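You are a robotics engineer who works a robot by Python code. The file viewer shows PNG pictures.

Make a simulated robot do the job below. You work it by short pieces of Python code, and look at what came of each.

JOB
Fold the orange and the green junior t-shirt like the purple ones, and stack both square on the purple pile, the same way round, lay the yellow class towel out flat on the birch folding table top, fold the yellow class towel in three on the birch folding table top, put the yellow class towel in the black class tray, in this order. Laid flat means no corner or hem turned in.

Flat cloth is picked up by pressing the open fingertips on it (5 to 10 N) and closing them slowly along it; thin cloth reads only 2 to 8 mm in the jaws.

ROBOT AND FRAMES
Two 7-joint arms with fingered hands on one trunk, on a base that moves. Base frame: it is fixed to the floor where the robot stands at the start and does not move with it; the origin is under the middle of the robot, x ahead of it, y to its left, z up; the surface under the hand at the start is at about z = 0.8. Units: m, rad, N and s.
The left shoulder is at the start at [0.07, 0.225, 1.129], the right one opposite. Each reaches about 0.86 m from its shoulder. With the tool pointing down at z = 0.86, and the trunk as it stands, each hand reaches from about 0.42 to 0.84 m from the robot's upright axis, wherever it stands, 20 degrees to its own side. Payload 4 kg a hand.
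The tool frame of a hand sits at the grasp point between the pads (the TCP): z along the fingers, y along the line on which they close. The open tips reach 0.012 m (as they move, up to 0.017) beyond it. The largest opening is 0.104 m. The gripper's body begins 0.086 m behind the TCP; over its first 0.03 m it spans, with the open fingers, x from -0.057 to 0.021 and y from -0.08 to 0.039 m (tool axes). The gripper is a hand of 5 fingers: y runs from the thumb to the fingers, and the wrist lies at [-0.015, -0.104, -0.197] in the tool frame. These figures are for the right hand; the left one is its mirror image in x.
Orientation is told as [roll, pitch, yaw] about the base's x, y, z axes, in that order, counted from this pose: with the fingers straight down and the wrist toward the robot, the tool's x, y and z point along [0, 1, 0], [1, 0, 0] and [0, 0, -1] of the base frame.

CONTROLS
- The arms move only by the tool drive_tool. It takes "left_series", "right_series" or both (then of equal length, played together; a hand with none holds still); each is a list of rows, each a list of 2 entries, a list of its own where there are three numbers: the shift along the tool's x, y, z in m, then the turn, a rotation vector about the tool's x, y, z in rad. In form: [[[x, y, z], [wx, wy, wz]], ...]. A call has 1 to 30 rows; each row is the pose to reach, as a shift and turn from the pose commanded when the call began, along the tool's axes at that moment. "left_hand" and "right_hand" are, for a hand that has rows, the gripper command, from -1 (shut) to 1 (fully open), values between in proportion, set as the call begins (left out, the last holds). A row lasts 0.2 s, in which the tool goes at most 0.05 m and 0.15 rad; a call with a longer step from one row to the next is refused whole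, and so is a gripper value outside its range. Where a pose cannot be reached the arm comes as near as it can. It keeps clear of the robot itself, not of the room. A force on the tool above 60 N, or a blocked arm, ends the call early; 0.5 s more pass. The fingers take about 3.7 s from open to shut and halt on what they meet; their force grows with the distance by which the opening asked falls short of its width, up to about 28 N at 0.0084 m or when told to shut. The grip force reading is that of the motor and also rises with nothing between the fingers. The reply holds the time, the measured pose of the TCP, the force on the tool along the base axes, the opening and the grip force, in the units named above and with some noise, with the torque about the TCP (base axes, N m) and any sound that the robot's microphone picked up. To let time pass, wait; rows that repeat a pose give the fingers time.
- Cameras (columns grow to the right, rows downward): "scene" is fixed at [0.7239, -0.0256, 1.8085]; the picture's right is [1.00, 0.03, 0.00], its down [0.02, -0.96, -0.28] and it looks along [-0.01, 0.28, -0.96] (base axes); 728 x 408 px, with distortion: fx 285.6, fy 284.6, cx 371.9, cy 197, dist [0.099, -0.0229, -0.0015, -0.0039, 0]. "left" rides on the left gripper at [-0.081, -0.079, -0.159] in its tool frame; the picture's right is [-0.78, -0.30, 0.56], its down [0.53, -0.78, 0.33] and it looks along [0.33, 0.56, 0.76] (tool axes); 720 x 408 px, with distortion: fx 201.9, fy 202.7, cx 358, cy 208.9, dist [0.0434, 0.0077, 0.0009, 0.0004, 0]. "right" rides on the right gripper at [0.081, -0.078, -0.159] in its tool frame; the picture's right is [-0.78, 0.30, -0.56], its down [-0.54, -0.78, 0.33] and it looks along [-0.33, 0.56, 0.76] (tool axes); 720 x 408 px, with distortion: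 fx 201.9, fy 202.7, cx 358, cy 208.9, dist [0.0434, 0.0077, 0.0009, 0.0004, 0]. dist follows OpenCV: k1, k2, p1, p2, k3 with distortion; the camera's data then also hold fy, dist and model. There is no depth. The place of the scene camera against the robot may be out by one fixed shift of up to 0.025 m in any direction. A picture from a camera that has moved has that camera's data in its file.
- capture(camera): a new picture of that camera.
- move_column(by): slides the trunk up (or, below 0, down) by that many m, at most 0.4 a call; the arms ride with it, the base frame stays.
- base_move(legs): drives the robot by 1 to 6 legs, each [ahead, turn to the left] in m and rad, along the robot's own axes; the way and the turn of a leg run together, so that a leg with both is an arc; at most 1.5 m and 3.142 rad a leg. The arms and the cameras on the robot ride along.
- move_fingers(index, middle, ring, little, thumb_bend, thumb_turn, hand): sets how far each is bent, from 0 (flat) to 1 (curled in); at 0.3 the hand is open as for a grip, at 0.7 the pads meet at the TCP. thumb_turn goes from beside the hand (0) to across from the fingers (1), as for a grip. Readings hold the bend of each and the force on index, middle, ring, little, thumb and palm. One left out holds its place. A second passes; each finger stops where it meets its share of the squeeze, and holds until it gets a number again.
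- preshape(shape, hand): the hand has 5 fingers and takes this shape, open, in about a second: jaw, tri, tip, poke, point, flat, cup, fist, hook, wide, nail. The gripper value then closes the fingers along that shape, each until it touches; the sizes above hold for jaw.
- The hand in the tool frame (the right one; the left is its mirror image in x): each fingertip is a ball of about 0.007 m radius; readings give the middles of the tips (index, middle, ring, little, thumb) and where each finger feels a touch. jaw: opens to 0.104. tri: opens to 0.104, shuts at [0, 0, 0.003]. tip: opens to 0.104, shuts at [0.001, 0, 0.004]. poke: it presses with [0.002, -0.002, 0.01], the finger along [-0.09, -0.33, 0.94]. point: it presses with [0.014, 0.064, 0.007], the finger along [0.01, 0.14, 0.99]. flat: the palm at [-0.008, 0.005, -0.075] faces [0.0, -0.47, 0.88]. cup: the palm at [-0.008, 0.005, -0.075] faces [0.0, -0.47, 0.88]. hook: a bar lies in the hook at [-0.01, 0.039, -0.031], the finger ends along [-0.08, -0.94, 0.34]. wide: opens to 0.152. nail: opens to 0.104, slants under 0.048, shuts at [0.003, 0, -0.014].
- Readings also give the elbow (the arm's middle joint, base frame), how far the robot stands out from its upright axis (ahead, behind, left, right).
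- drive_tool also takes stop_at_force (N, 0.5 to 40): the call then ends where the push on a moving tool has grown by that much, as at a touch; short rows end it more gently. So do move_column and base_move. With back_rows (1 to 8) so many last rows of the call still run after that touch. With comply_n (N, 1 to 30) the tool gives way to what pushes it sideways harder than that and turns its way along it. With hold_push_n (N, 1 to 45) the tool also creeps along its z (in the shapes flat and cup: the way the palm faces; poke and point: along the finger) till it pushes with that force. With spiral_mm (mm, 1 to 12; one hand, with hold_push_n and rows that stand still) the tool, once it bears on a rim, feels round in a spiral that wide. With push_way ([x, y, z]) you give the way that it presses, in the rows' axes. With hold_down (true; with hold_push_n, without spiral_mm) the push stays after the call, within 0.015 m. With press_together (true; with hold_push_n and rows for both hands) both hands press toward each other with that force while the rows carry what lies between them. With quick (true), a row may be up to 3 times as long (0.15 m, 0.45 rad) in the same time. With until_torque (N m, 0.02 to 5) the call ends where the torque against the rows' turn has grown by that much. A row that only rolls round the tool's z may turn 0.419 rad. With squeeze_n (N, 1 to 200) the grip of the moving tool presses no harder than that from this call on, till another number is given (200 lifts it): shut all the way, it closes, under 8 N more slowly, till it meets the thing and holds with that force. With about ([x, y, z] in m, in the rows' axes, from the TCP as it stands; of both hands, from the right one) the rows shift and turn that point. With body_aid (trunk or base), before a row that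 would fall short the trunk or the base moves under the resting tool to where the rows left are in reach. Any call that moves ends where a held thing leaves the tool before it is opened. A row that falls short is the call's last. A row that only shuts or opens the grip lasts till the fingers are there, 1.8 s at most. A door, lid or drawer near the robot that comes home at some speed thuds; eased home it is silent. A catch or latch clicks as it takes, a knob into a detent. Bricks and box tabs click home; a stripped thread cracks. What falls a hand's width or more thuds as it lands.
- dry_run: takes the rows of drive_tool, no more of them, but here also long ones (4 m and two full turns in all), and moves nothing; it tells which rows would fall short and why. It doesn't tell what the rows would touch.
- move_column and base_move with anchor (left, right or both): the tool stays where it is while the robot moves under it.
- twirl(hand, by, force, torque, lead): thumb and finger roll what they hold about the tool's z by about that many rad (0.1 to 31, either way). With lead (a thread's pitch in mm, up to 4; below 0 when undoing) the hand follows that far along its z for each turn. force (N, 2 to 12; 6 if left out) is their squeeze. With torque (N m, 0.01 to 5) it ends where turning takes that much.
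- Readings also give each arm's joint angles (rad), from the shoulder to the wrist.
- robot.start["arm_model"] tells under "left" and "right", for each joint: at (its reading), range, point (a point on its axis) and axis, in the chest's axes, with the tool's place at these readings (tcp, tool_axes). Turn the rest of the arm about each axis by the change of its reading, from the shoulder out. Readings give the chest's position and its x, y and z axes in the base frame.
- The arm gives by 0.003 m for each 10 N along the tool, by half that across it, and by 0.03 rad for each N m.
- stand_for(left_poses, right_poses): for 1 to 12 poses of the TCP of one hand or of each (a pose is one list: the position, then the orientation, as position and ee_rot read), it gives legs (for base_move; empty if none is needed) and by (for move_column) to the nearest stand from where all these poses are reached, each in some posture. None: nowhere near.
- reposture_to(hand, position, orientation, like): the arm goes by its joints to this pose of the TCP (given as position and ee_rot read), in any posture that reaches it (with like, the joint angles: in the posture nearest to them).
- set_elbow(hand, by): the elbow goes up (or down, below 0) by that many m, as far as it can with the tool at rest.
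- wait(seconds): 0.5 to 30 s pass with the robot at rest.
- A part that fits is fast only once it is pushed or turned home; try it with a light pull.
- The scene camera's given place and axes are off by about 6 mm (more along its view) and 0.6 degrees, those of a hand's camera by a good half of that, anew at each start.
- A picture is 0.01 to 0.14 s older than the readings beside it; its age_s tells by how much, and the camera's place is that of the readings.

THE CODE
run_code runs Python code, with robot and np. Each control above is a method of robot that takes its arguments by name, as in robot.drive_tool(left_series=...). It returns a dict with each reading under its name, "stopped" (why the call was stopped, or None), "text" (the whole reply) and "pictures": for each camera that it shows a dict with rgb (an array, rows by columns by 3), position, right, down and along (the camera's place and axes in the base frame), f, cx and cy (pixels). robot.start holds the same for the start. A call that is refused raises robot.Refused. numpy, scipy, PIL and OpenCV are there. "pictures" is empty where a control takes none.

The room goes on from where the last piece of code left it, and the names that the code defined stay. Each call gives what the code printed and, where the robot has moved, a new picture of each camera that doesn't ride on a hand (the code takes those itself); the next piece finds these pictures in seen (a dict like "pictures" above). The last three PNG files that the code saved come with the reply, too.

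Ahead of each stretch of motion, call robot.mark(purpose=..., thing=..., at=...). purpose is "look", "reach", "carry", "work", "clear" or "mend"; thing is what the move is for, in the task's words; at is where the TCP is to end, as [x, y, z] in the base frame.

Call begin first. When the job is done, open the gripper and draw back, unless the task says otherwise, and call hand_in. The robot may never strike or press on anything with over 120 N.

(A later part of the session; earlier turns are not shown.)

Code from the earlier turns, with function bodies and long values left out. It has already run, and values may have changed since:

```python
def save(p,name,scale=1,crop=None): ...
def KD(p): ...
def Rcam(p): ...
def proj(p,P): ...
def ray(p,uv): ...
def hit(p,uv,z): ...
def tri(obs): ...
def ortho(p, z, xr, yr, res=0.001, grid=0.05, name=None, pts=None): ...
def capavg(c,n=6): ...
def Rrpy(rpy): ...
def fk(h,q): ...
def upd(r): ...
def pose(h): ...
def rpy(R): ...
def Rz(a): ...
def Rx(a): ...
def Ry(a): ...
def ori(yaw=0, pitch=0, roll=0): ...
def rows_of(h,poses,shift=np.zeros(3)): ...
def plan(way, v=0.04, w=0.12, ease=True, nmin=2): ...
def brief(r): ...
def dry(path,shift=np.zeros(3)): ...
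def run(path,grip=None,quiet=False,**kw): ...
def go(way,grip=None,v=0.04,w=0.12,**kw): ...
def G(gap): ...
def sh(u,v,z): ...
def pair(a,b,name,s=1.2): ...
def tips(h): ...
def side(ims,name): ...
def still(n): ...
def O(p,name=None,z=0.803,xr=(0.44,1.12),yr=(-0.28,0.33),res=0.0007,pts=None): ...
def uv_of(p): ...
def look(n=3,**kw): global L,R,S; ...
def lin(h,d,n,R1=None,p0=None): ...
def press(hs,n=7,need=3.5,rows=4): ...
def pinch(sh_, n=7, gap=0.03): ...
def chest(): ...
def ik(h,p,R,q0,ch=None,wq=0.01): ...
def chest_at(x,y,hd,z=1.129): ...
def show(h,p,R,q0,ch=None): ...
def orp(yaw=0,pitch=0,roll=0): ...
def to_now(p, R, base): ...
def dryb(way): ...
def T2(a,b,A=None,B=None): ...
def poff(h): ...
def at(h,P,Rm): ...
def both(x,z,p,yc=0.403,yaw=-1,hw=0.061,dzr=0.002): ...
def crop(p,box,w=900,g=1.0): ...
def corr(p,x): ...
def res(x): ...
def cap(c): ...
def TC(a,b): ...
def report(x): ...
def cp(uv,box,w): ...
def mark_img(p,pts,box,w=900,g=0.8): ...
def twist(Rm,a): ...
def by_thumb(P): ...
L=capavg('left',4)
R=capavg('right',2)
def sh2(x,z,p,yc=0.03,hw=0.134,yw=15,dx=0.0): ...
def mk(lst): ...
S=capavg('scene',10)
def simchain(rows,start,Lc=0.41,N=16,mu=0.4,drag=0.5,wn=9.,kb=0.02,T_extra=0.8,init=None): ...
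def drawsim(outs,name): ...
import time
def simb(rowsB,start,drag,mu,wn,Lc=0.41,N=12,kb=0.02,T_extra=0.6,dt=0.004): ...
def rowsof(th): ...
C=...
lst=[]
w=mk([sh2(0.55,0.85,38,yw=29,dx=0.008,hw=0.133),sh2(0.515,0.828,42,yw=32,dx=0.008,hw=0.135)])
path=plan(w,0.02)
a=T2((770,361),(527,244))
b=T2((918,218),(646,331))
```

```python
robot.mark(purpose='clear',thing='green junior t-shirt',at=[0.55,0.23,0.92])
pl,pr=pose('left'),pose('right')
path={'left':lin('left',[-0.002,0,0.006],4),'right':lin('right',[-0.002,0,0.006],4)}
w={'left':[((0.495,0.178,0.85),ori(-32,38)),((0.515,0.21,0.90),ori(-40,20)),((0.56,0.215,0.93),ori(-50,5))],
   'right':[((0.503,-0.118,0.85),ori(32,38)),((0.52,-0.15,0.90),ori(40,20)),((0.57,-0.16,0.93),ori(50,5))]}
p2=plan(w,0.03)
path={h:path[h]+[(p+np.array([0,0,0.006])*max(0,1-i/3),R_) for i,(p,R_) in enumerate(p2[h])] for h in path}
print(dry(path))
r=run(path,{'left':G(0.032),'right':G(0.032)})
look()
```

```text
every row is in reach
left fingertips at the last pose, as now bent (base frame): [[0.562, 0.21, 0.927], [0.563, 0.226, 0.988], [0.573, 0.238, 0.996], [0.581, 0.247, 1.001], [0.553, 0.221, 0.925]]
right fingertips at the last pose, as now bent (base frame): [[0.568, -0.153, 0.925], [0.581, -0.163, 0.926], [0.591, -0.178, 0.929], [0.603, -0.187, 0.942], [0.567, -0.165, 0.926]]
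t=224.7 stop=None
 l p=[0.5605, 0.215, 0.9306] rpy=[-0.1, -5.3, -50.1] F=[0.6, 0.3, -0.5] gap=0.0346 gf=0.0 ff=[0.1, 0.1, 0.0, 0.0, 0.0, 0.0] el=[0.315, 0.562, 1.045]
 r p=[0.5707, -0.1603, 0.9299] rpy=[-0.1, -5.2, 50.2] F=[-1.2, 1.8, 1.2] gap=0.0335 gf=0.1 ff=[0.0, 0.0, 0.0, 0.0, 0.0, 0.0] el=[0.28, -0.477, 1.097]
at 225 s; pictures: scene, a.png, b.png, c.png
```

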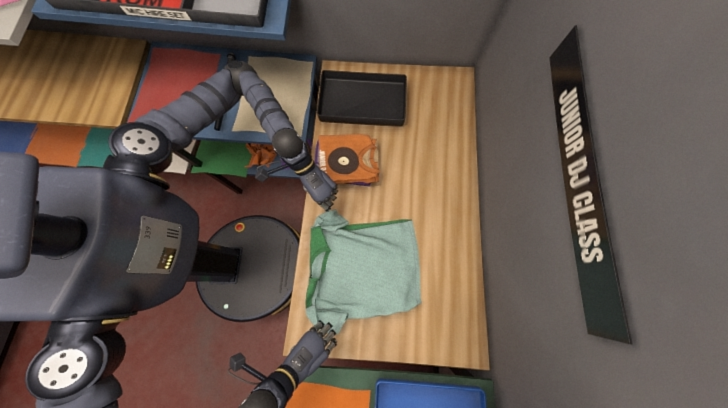

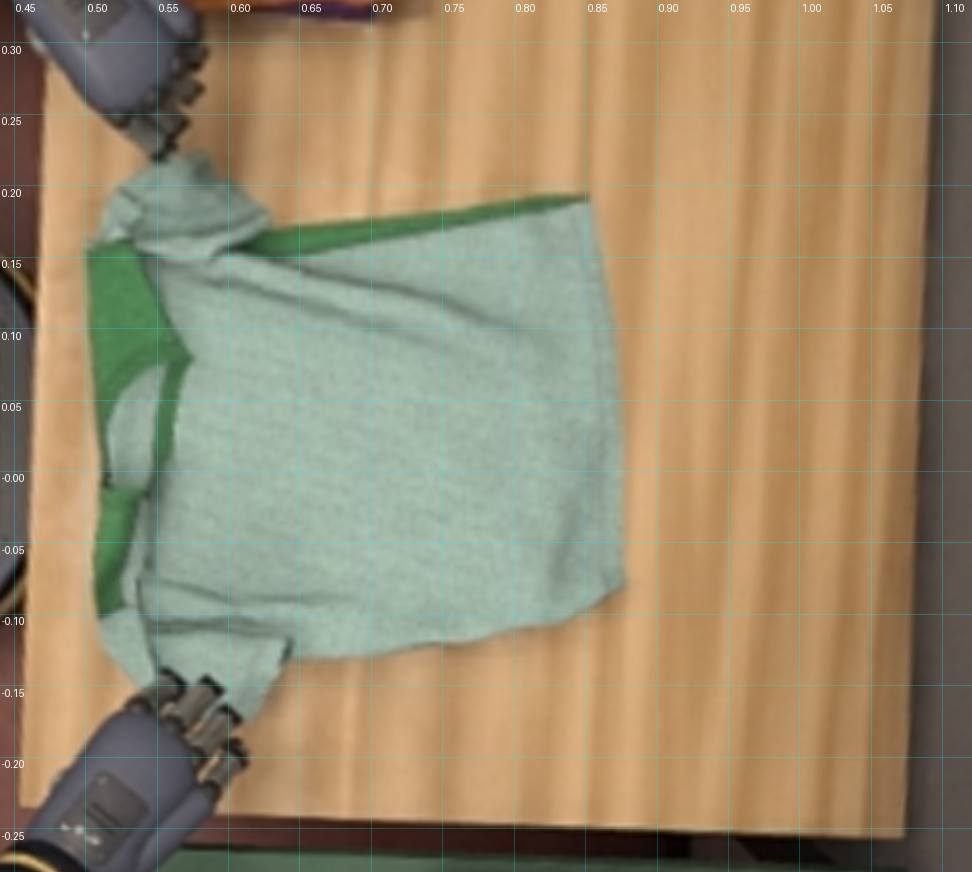

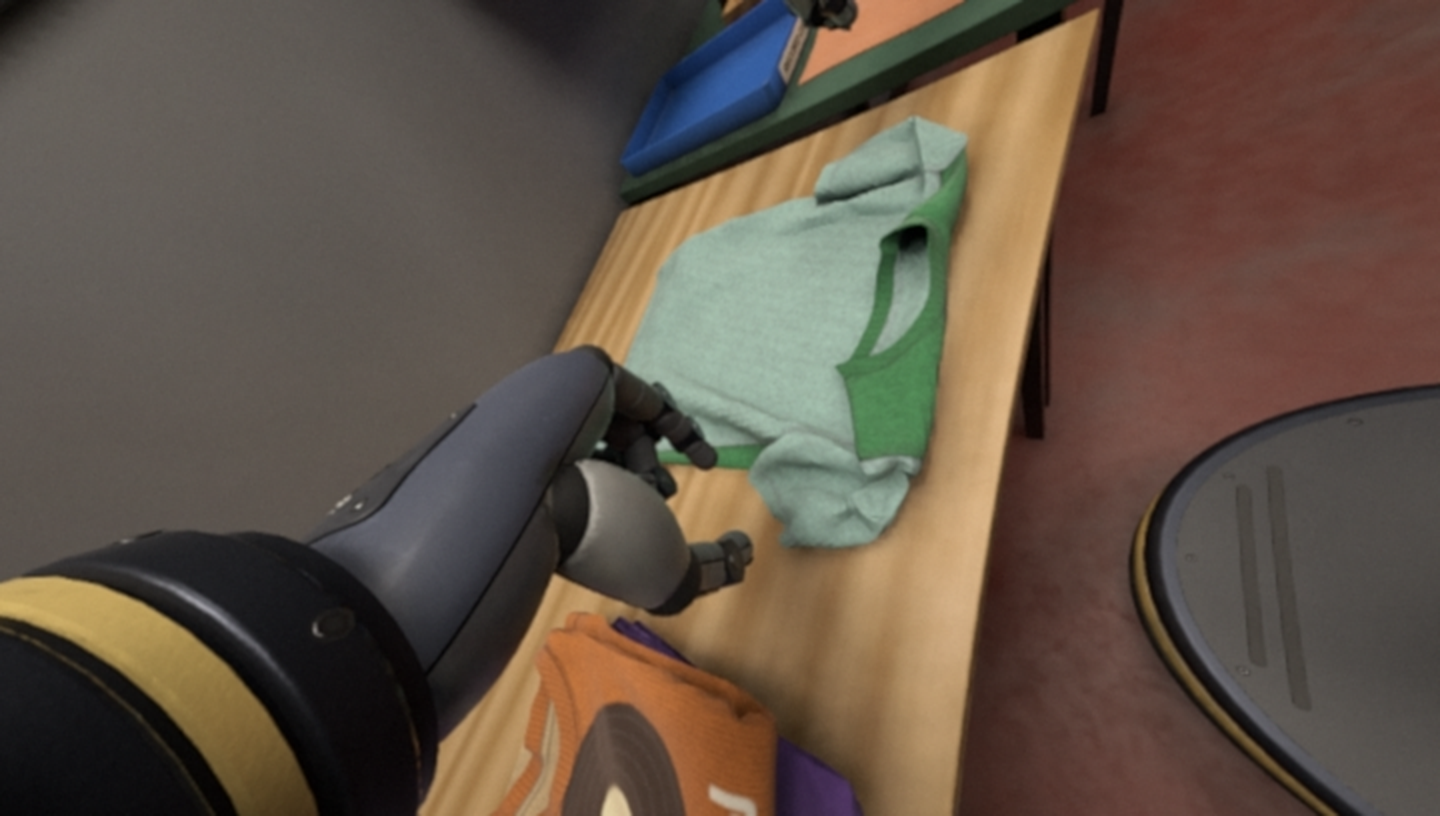

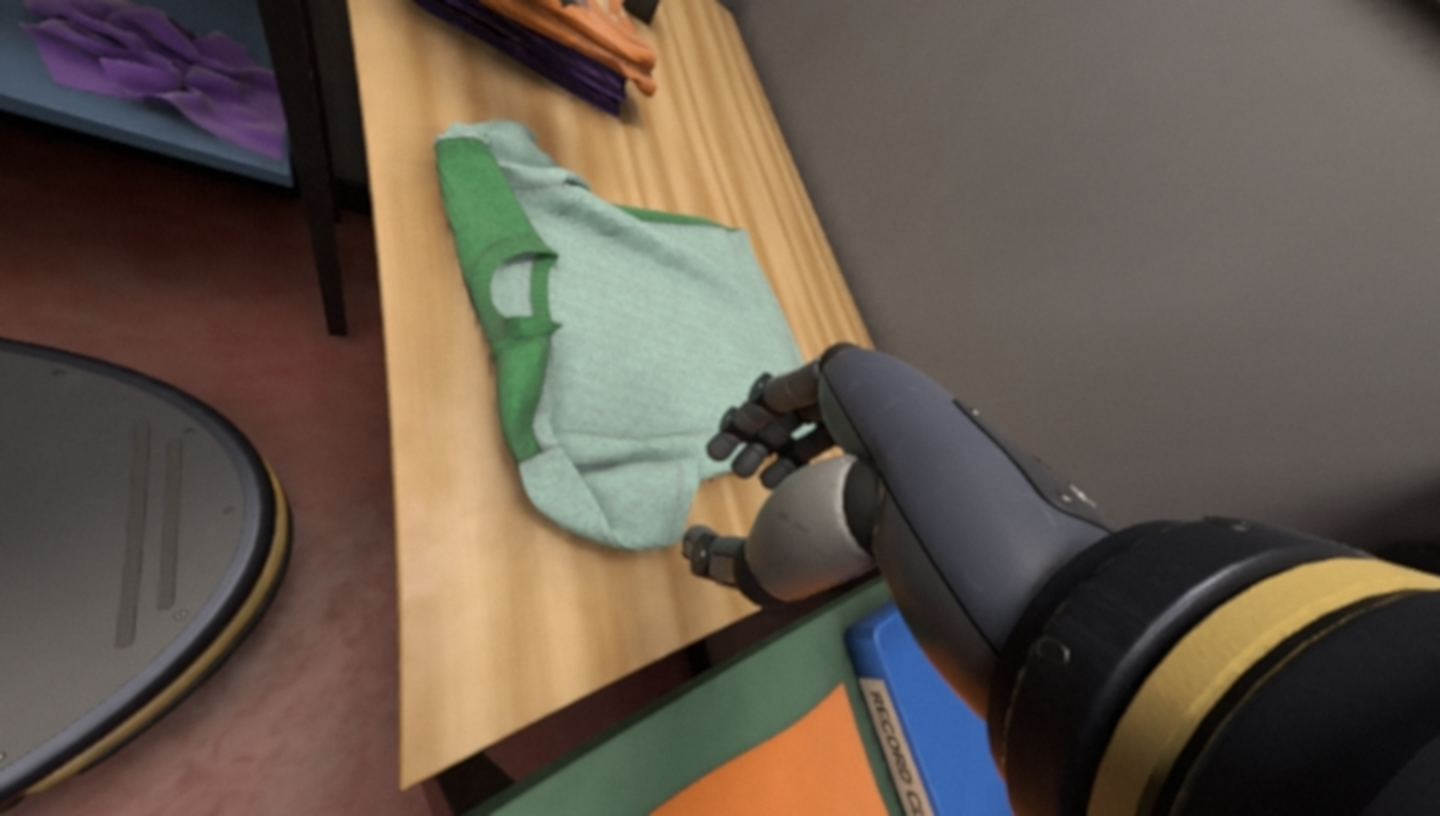

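```python
L=capavg('left',8);R=capavg('right',8)
crop(L,(300,45,510,285),950,1.0).save('b.png')
crop(R,(205,50,415,285),950,1.0).save('c.png')
print('left tip');T2((836,367),(557,256))
print('right tip');T2((881,240),(560,324))
print('left sh seam');T2((858,459),(482,139))
print('left fold end');T2((922,458),(437,140))
print('right sh seam');T2((941,172),(537,449))
print('right cuff in');T2((817,203),(696,458))
print('left hem');print(hit(R,(745/2,230/2),0.805))
```

```text
left tip
[0.5786 0.0786 0.8133] [array([0.2, 0. ]), array([ 0.2, -0.1])]
right tip
[ 0.5532 -0.0106  0.8445] [array([0.5, 0. ]), array([ 0.5, -0.1])]
left sh seam
[0.5355 0.1578 0.8346] [array([1.5, 0.3]), array([1.4, 0. ])]
left fold end
[0.5046 0.1493 0.8267] [array([-0.9, -0.2]), array([-0.8, -0.2])]
right sh seam
[ 0.5299 -0.091   0.8206] [array([ 0.9, -0.1]), array([ 1. , -0.2])]
right cuff in
[ 0.65   -0.1134  0.814 ] [array([-1.9, -0.5]), array([-2.2,  0.7])]
left hem
[[0.86359966 0.19792828 0.805     ]]
at 225 s; pictures: b.png, c.png
```

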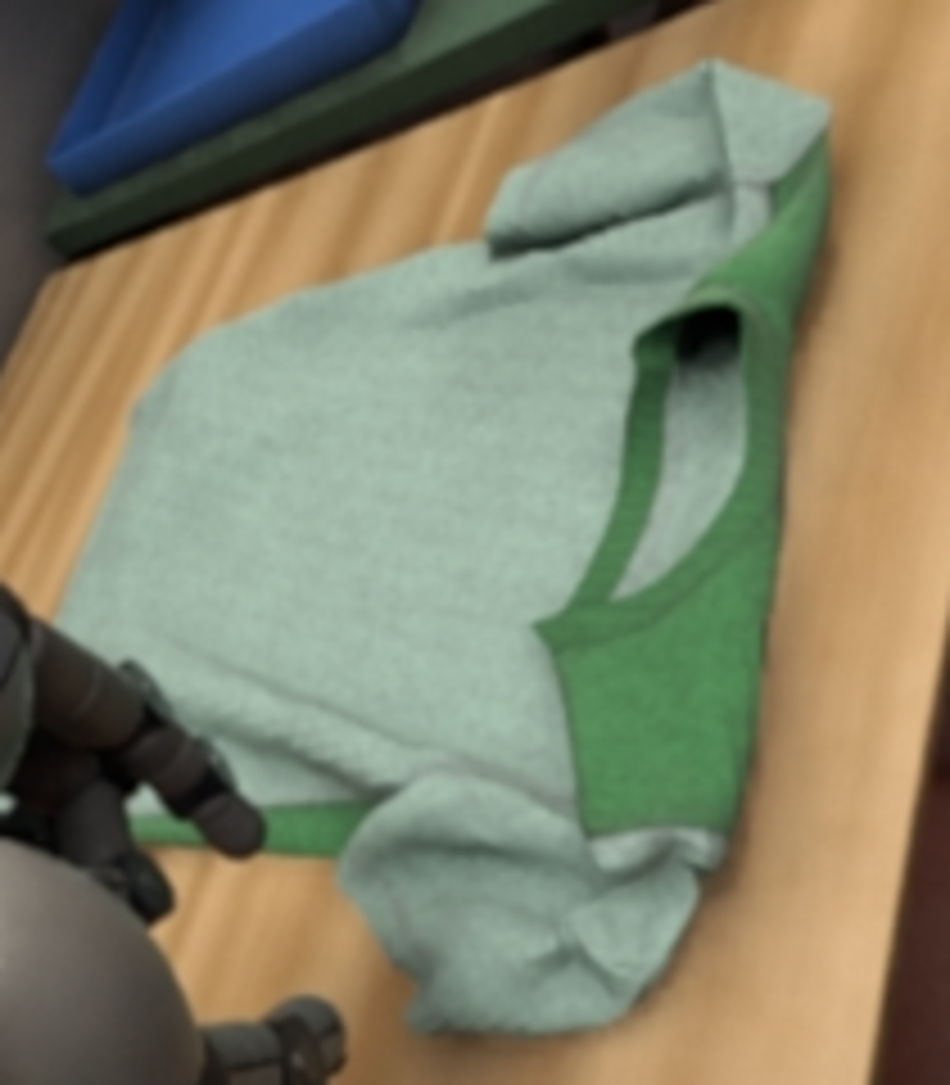

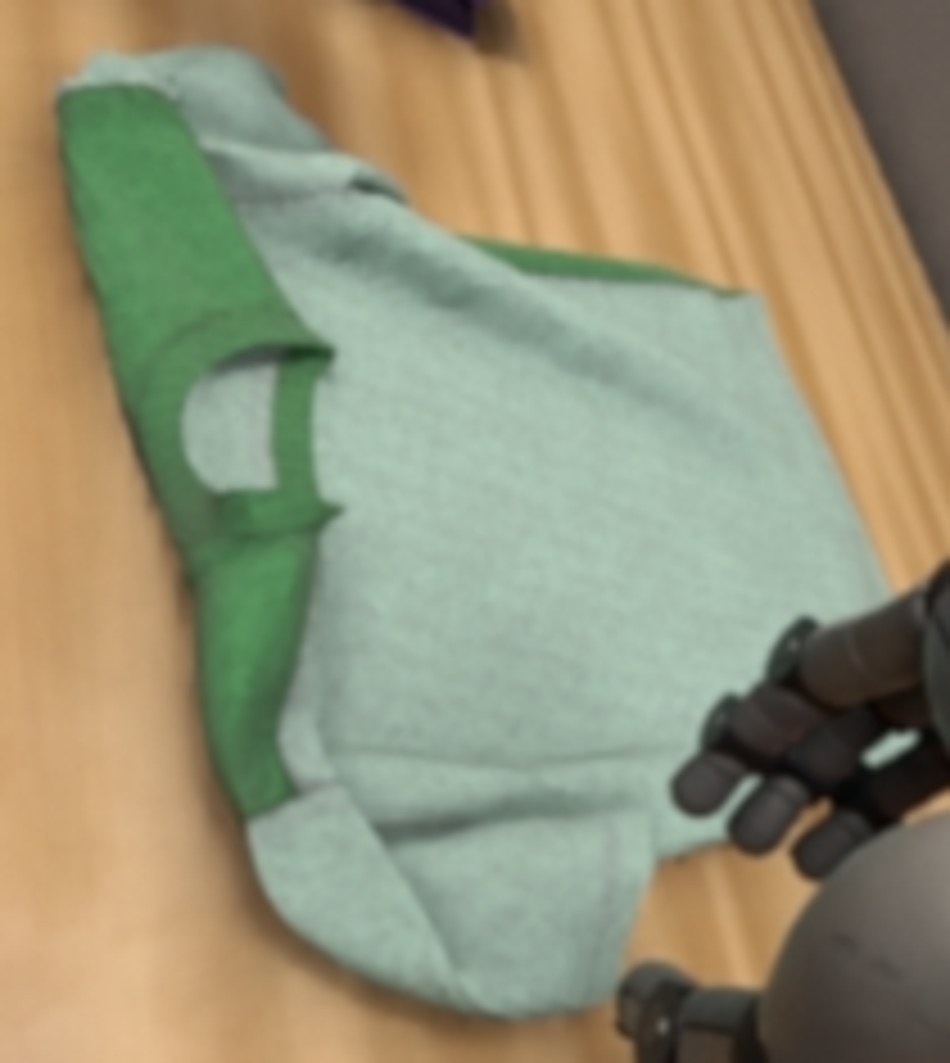

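```python
def curve3(A,ca,B,cb,n=9):
    ca=np.array(ca,float);cb=np.array(cb,float)
    def rs(c,m):
        s=np.r_[0,np.cumsum(np.linalg.norm(np.diff(c,axis=0),axis=1))];t=np.linspace(0,s[-1],m)
        return np.c_[np.interp(t,s,c[:,0]),np.interp(t,s,c[:,1])]
    out=[]
    for a in rs(ca,n):
        best=None
        for b in rs(cb,60):
            X,e=tri([(A,a),(B,b)]);er=sum(np.linalg.norm(x) for x in e)
            if best is None or er<best[0]: best=(er,X)
        out.append(np.r_[best[1],best[0]])
    return np.round(out,3)
bl=(300,45,510,285);br=(205,50,415,285)
print(curve3(L,[cp(u,bl,950) for u in [(637,348),(627,420),(620,490),(598,565),(540,625)]],R,[cp(u,br,950) for u in [(342,510),(320,485),(312,430),(315,385),(333,358)]]))
print(curve3(L,[cp(u,bl,950) for u in [(640,338),(690,305),(735,300),(748,360),(745,460),(690,550),(615,598)]],R,[cp(u,br,950) for u in [(342,510),(270,492),(215,490),(185,440),(200,385),(250,352),(320,350)]]))
for yaw in (-30,-45,-60):
  for pit in (0,-15):
    print(yaw,pit,dry({'left':[(np.array([0.55,0.0,0.84]),ori(yaw,0)),(np.array([0.485,-0.005,0.82]),ori(yaw,pit))]}).split('\n')[0][:150])
print(dry({'right':[(np.array([0.855,-0.005,0.815]),ori(15,0)),(np.array([0.90,0.0,0.93]),ori(15,10)),(np.array([0.93,0.0,0.82]),ori(15,15))]}).split('\n')[0][:250])
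```

```text
[[0.544 0.013 0.865 0.   ]
 [0.547 0.017 0.855 0.   ]
 [0.551 0.022 0.844 0.   ]
 [0.561 0.014 0.817 0.   ]
 [0.562 0.026 0.812 0.   ]
 [0.57  0.03  0.796 0.   ]
 [0.578 0.036 0.782 0.   ]
 [0.571 0.067 0.814 0.   ]
 [0.578 0.077 0.813 0.241]]
[[ 0.539  0.019  0.875  0.241]
 [ 0.538 -0.014  0.851  0.2  ]
 [ 0.517  0.01   0.868  0.   ]
 [ 0.522 -0.001  0.834  0.2  ]
 [ 0.521  0.014  0.825  0.   ]
 [ 0.522  0.032  0.823  0.   ]
 [ 0.528  0.048  0.821  0.   ]
 [ 0.552  0.037  0.783  0.2  ]
 [ 0.572  0.042  0.772  0.   ]]
-30 0 every row is in reach
-30 -15 every row is in reach
-45 0 every row is in reach
-45 -15 every row is in reach
-60 0 every row is in reach
-60 -15 every row is in reach
right hand would fall short: row 3 (row 3: the arm is stretched; short by 0.023 m and 0.017 rad; the last pose is in reach with the trunk moved by -0.05 m; with body_aid the robot looks for a place from which the rows are in reach)
at 225 s; pictures: scene
```

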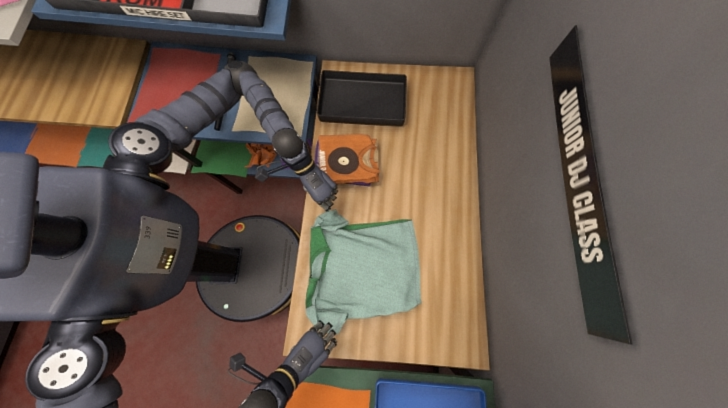

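```python
robot.mark(purpose='reach',thing='green junior t-shirt',at=[0.538,-0.012,0.84])
r=upd(robot.preshape(shape='jaw',hand='left'))
w={'left':[((0.545,0.11,0.935),ori(-42,0)),((0.538,0.0,0.91),ori(-30,0)),((0.538,-0.01,0.885),ori(-28,0))],
   'right':[((0.72,-0.11,0.925),ori(32,8)),((0.84,-0.015,0.88),ori(16,8)),((0.852,-0.005,0.85),ori(14,8))]}
path=plan(w,0.035);print(dry(path))
r=run(path,{'left':G(0.056),'right':G(0.032)})
look()
print(tips('left'));print(tips('right'))
```

```text
every row is in reach
left fingertips at the last pose, as now bent (base frame): [[0.586, -0.043, 0.881], [0.593, -0.028, 0.88], [0.598, -0.012, 0.883], [0.604, 0.002, 0.901], [0.485, 0.017, 0.882]]
right fingertips at the last pose, as now bent (base frame): [[0.873, 0.007, 0.849], [0.877, -0.01, 0.849], [0.881, -0.025, 0.853], [0.885, -0.041, 0.865], [0.829, -0.01, 0.843]]
t=228.9 stop=None
 l p=[0.5368, -0.01, 0.8839] rpy=[-0.1, 0.2, -28.4] F=[0.4, 1.7, 1.5] gap=0.0562 gf=0.1 ff=[0.0, 0.0, 0.0, 0.0, 0.0, 0.0] el=[0.455, 0.35, 0.992]
 r p=[0.8516, -0.0045, 0.8499] rpy=[0.2, -7.9, 13.9] F=[-0.9, 0.0, 1.9] gap=0.0335 gf=0.1 ff=[0.0, 0.0, 0.0, 0.0, 0.0, 0.1] el=[0.478, -0.234, 1.047]
[[ 0.56456161 -0.03242252  0.87960773]
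 [ 0.57240769 -0.01665807  0.87897433]
 [ 0.58112685 -0.00351479  0.8834387 ]
 [ 0.59096939  0.00892441  0.89559932]
 [ 0.50525772  0.00694877  0.88150762]]
[[ 0.87281949  0.00685531  0.84912537]
 [ 0.87703112 -0.00992291  0.84875968]
 [ 0.88034568 -0.02519019  0.85277262]
 [ 0.88509189 -0.04003499  0.86567555]
 [ 0.82936549 -0.01041288  0.84397763]]
at 229 s; pictures: scene, a.png, b.png, c.png
```

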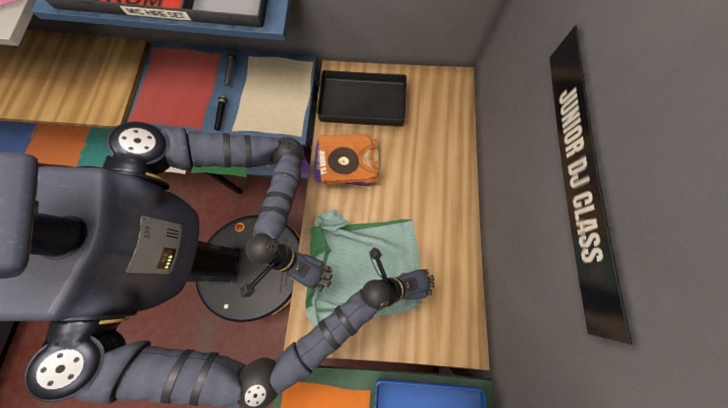

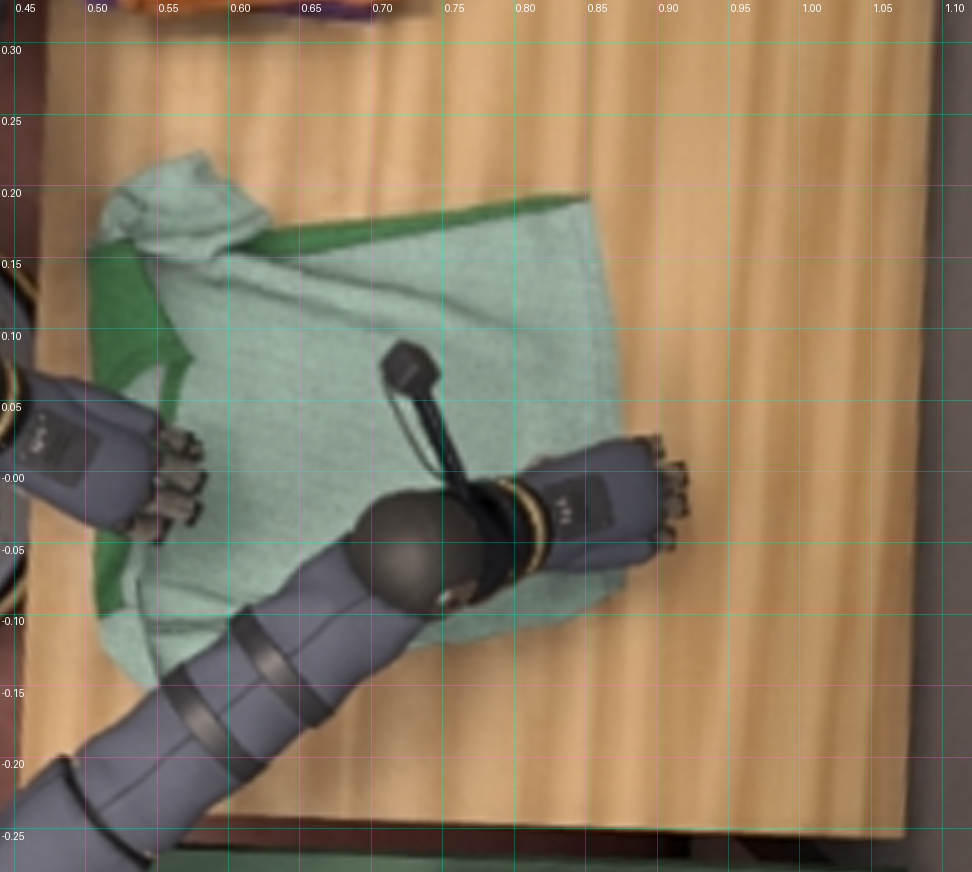

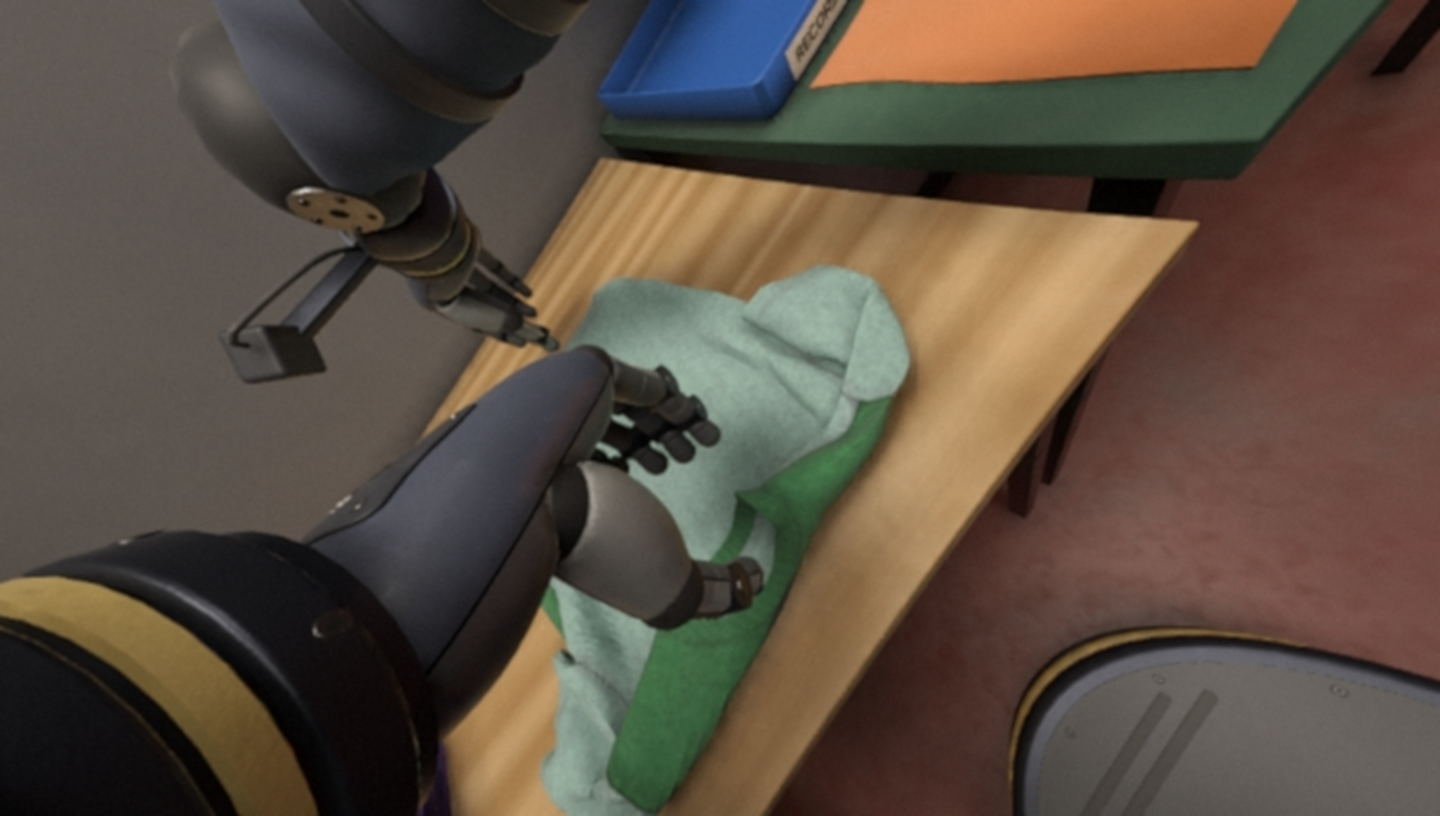

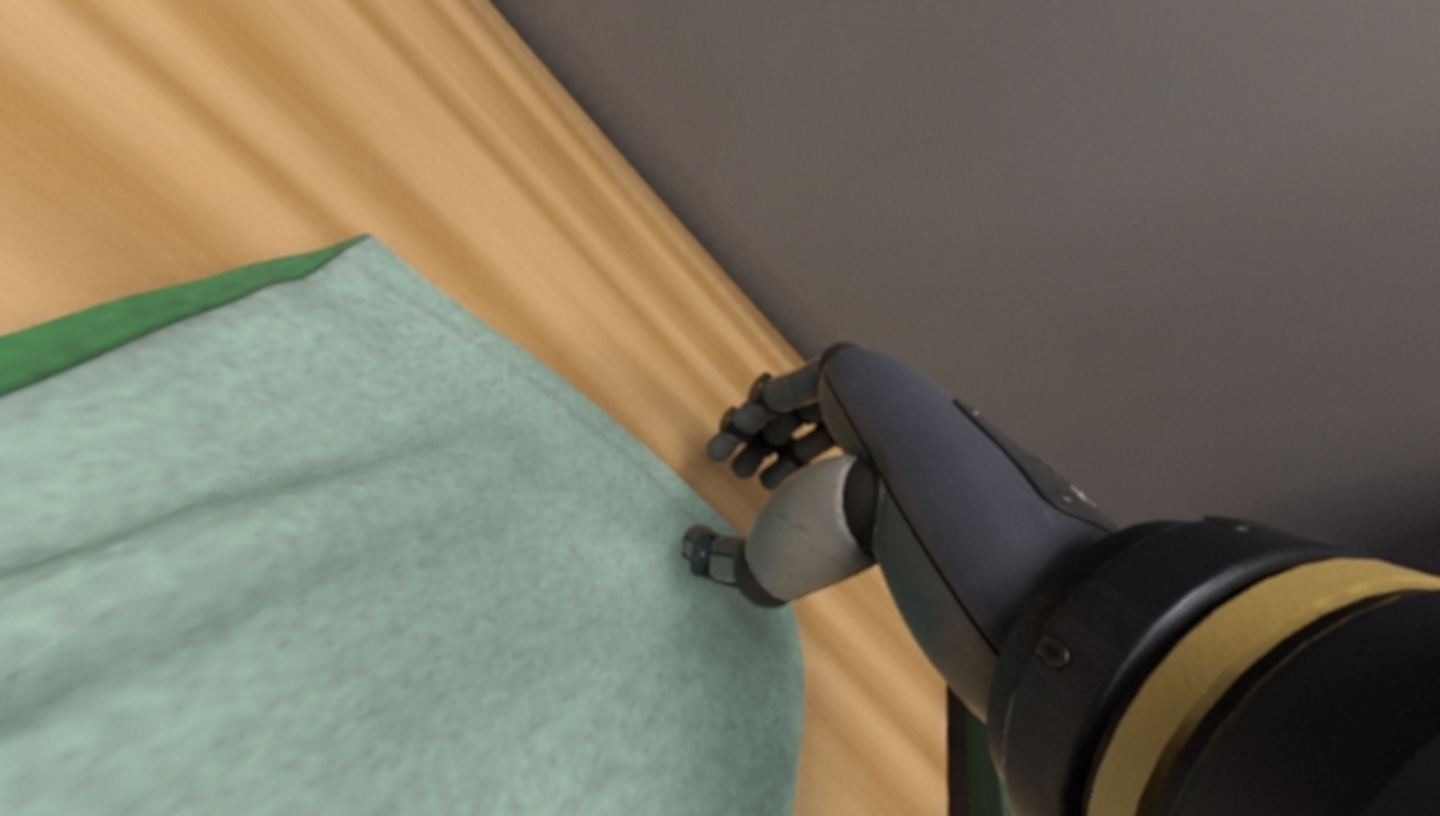

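```python
print(hit(R,(690/2,487/2),0.81),hit(R,(735/2,530/2),0.81),hit(R,(370/2,235/2),0.806))
print(np.array(proj(L,np.array([[0.553,-0.011,0.8445]])))*2)
w={'left':[((0.540,-0.014,0.838),ori(-25,0))],'right':[((0.852,-0.003,0.818),ori(12,1))]}
path=plan(w,0.015);print(dry(path))
r=run(path)
press(['right'])
k=8
r=upd(robot.drive_tool(left_series=still(9),left_hand=-1));brief(r)
pinch({'right':-0.012})
look()
```

```text
[[ 0.87293878 -0.00266883  0.81      ]] [[ 0.87261485 -0.04059512  0.81      ]] [[0.85762729 0.19307385 0.806     ]]
[[736.57048669 494.18171497]]
every row is in reach
left fingertips at the last pose, as now bent (base frame): [[0.57, -0.034, 0.834], [0.577, -0.019, 0.834], [0.585, -0.005, 0.838], [0.593, 0.009, 0.85], [0.508, 0.001, 0.835]]
right fingertips at the last pose, as now bent (base frame): [[0.873, 0.007, 0.814], [0.877, -0.009, 0.814], [0.881, -0.025, 0.818], [0.886, -0.04, 0.83], [0.828, -0.008, 0.814]]
t=230.6 stop=None
 l p=[0.5403, -0.0139, 0.8379] rpy=[0.3, 0.0, -24.9] F=[0.6, 2.3, 0.7] gap=0.0562 gf=0.0 ff=[0.1, 0.0, 0.1, 0.0, 0.0, 0.0] el=[0.446, 0.347, 0.972]
 r p=[0.852, -0.0037, 0.8175] rpy=[0.1, -1.0, 12.1] F=[0.1, 0.3, 2.4] gap=0.0335 gf=0.1 ff=[0.0, 0.0, 0.0, 0.1, 0.0, 0.1] el=[0.483, -0.197, 1.044]
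t=231.7 stop=None
 l p=[0.54, -0.014, 0.8382] rpy=[0.3, 0.0, -24.9] F=[0.6, 2.4, 0.7] gap=0.0562 gf=0.1 ff=[0.0, 0.0, 0.0, 0.0, 0.1, 0.0] el=[0.446, 0.347, 0.972]
 r p=[0.8519, -0.0031, 0.8145] rpy=[0.0, -1.1, 12.2] F=[-0.7, -0.7, 4.3] gap=0.0338 gf=0.0 ff=[0.0, 0.0, 0.0, 0.0, 0.0, 0.0] el=[0.482, -0.196, 1.042]
t=235.9 stop=None
 l p=[0.54, -0.014, 0.8382] rpy=[0.3, 0.0, -24.9] F=[0.6, 2.3, 0.9] gap=0.0000 gf=27.8 ff=[0.0, 0.1, 0.0, 0.0, 0.0, 0.0] el=[0.446, 0.347, 0.972]
 r p=[0.8519, -0.0031, 0.8147] rpy=[0.0, -1.0, 12.2] F=[-0.6, 0.0, 4.8] gap=0.0330 gf=0.1 ff=[0.1, 0.0, 0.1, 0.1, 0.0, 0.0] el=[0.482, -0.196, 1.042]
t=237.8 stop=None
 l p=[0.5395, -0.0139, 0.8383] rpy=[0.3, 0.0, -24.9] F=[0.6, 2.4, 0.7] gap=0.0000 gf=28.0 ff=[0.1, 0.0, 0.0, 0.1, 0.1, 0.0] el=[0.446, 0.347, 0.972]
 r p=[0.8395, -0.0057, 0.8139] rpy=[0.1, -1.1, 12.1] F=[-1.4, 1.0, 5.8] gap=0.0000 gf=28.2 ff=[0.0, 0.1, 0.0, 0.0, 0.0, 0.0] el=[0.479, -0.213, 1.038]
at 238 s; pictures: scene, a.png, b.png, c.png
```

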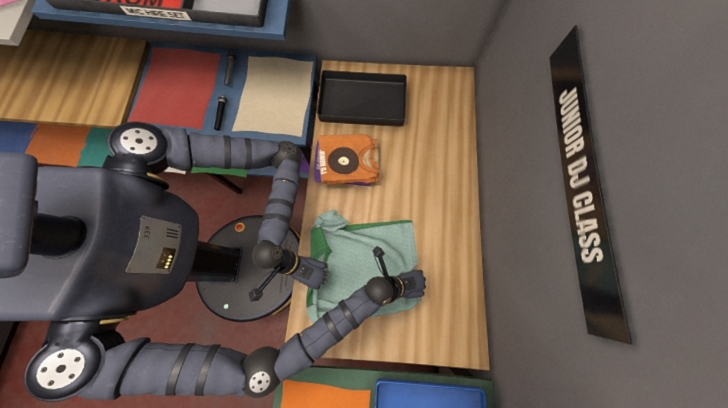

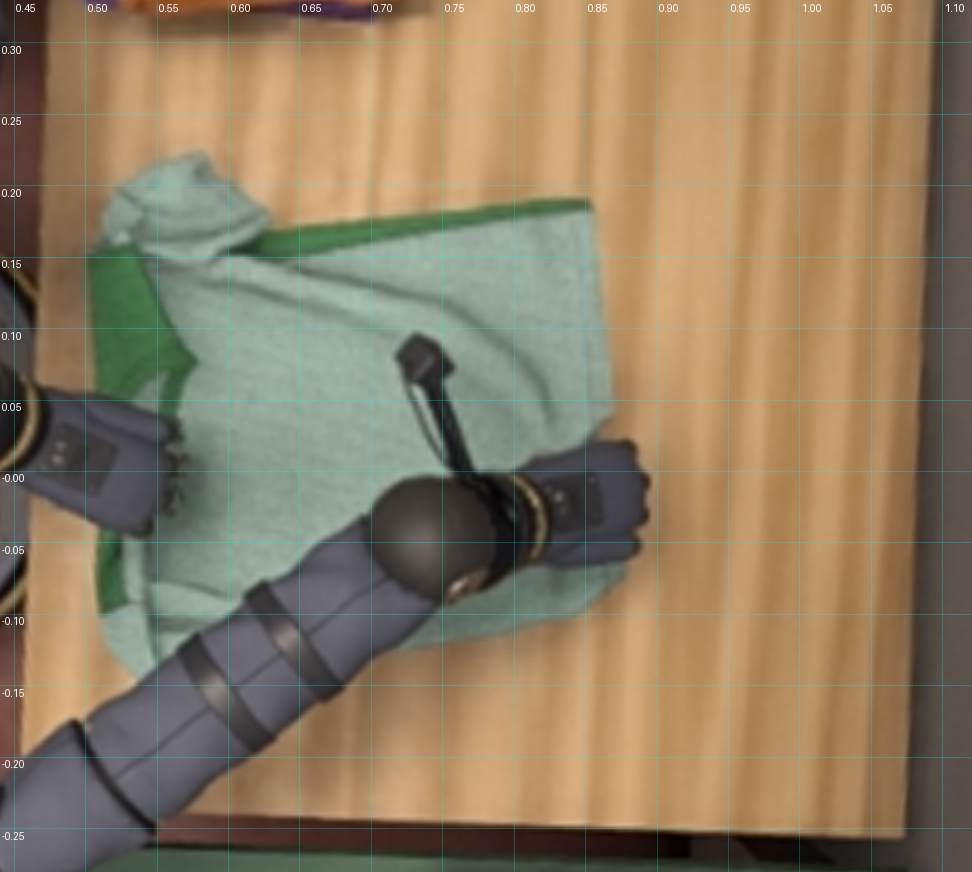

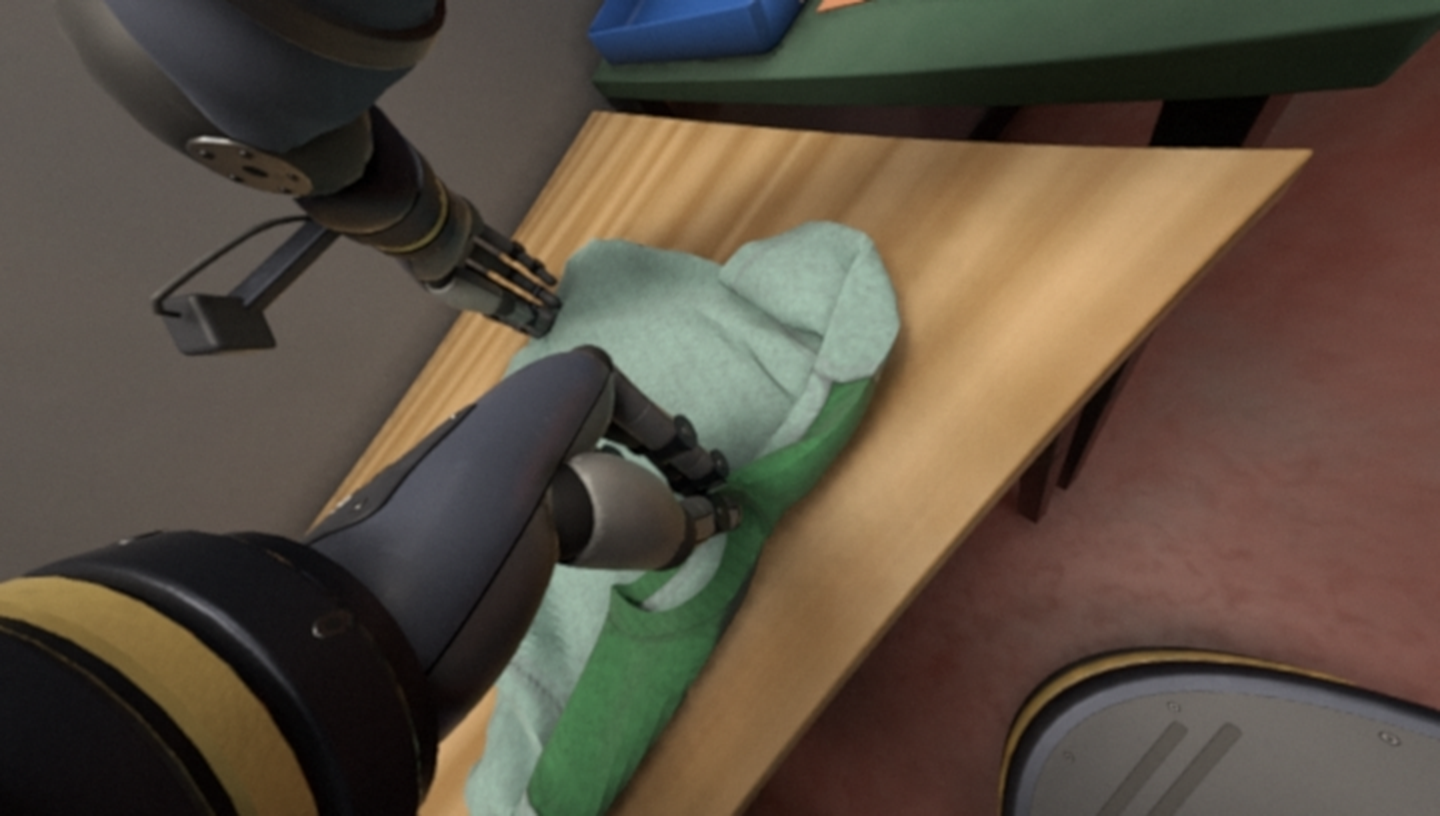

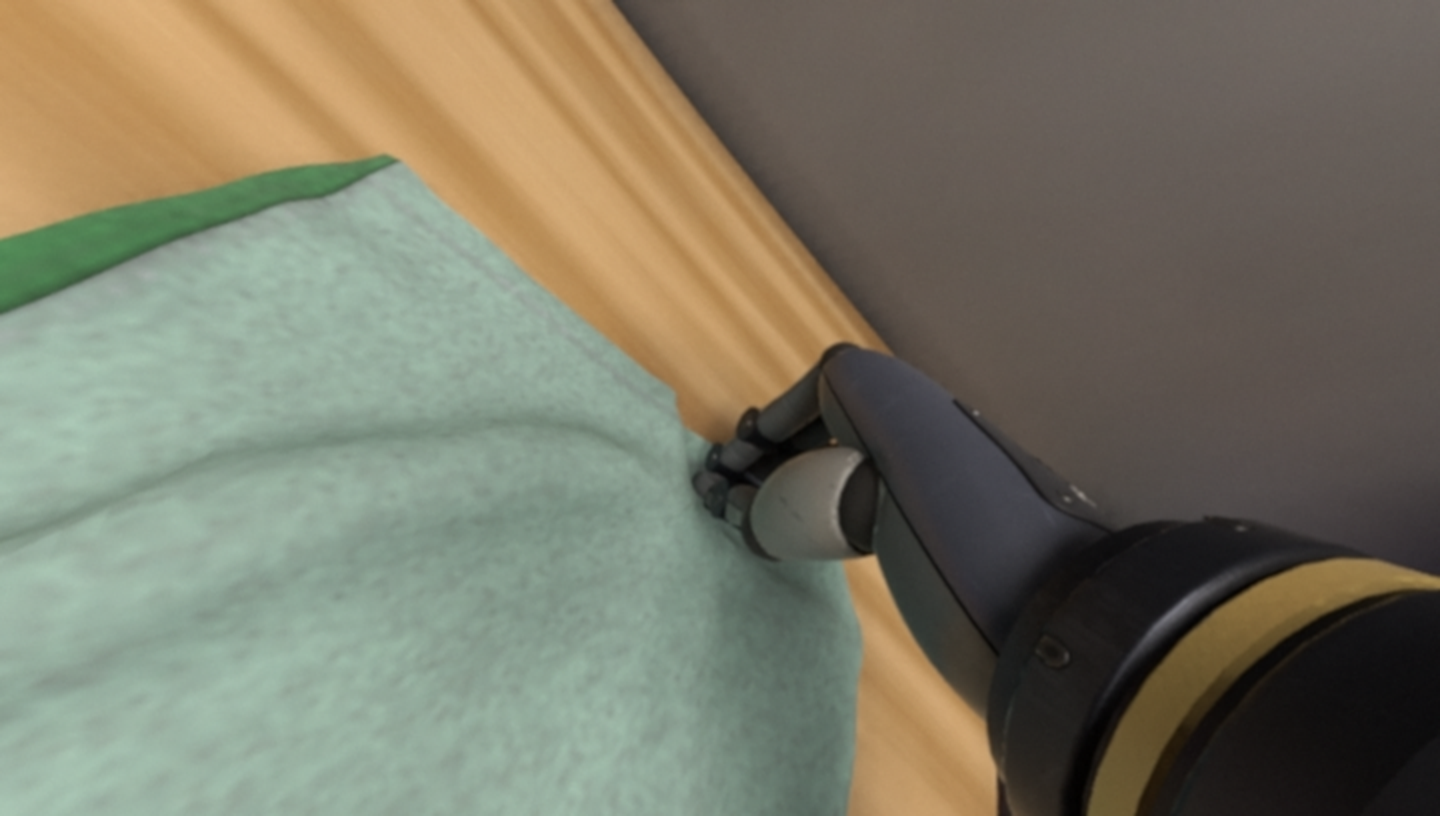

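```python
robot.mark(purpose='work',thing='green junior t-shirt',at=[0.89,-0.005,0.93])
w={'left':[((0.538,-0.015,0.87),ori(-25,-5)),((0.505,-0.02,0.885),ori(-25,-15))],'right':[((0.848,-0.005,0.865),ori(12,6)),((0.885,-0.002,0.93),ori(12,20))]}
path=plan(w,0.025);print(dry(path))
r=run(path)
look()
```

```text
every row is in reach
left fingertips at the last pose, as now bent (base frame): [[0.506, -0.028, 0.879], [0.51, -0.012, 0.88], [0.517, 0.004, 0.884], [0.529, 0.016, 0.897], [0.499, -0.017, 0.882]]
right fingertips at the last pose, as now bent (base frame): [[0.888, 0.006, 0.924], [0.887, -0.013, 0.923], [0.891, -0.028, 0.927], [0.893, -0.044, 0.939], [0.886, -0.002, 0.926]]
t=240.4 stop=None
 l p=[0.5062, -0.0199, 0.8844] rpy=[0.1, 14.7, -24.8] F=[2.7, 2.6, 0.4] gap=0.0000 gf=28.3 ff=[0.0, 0.0, 0.1, 0.0, 0.0, 0.0] el=[0.473, 0.315, 1.021]
 r p=[0.8864, -0.0016, 0.9266] rpy=[-0.5, -19.8, 12.1] F=[-0.2, 0.7, 0.4] gap=0.0000 gf=2.5 ff=[0.0, 0.0, 0.1, 0.0, 0.0, 0.1] el=[0.481, -0.238, 1.064]
at 240 s; pictures: scene, a.png, b.png, c.png
```

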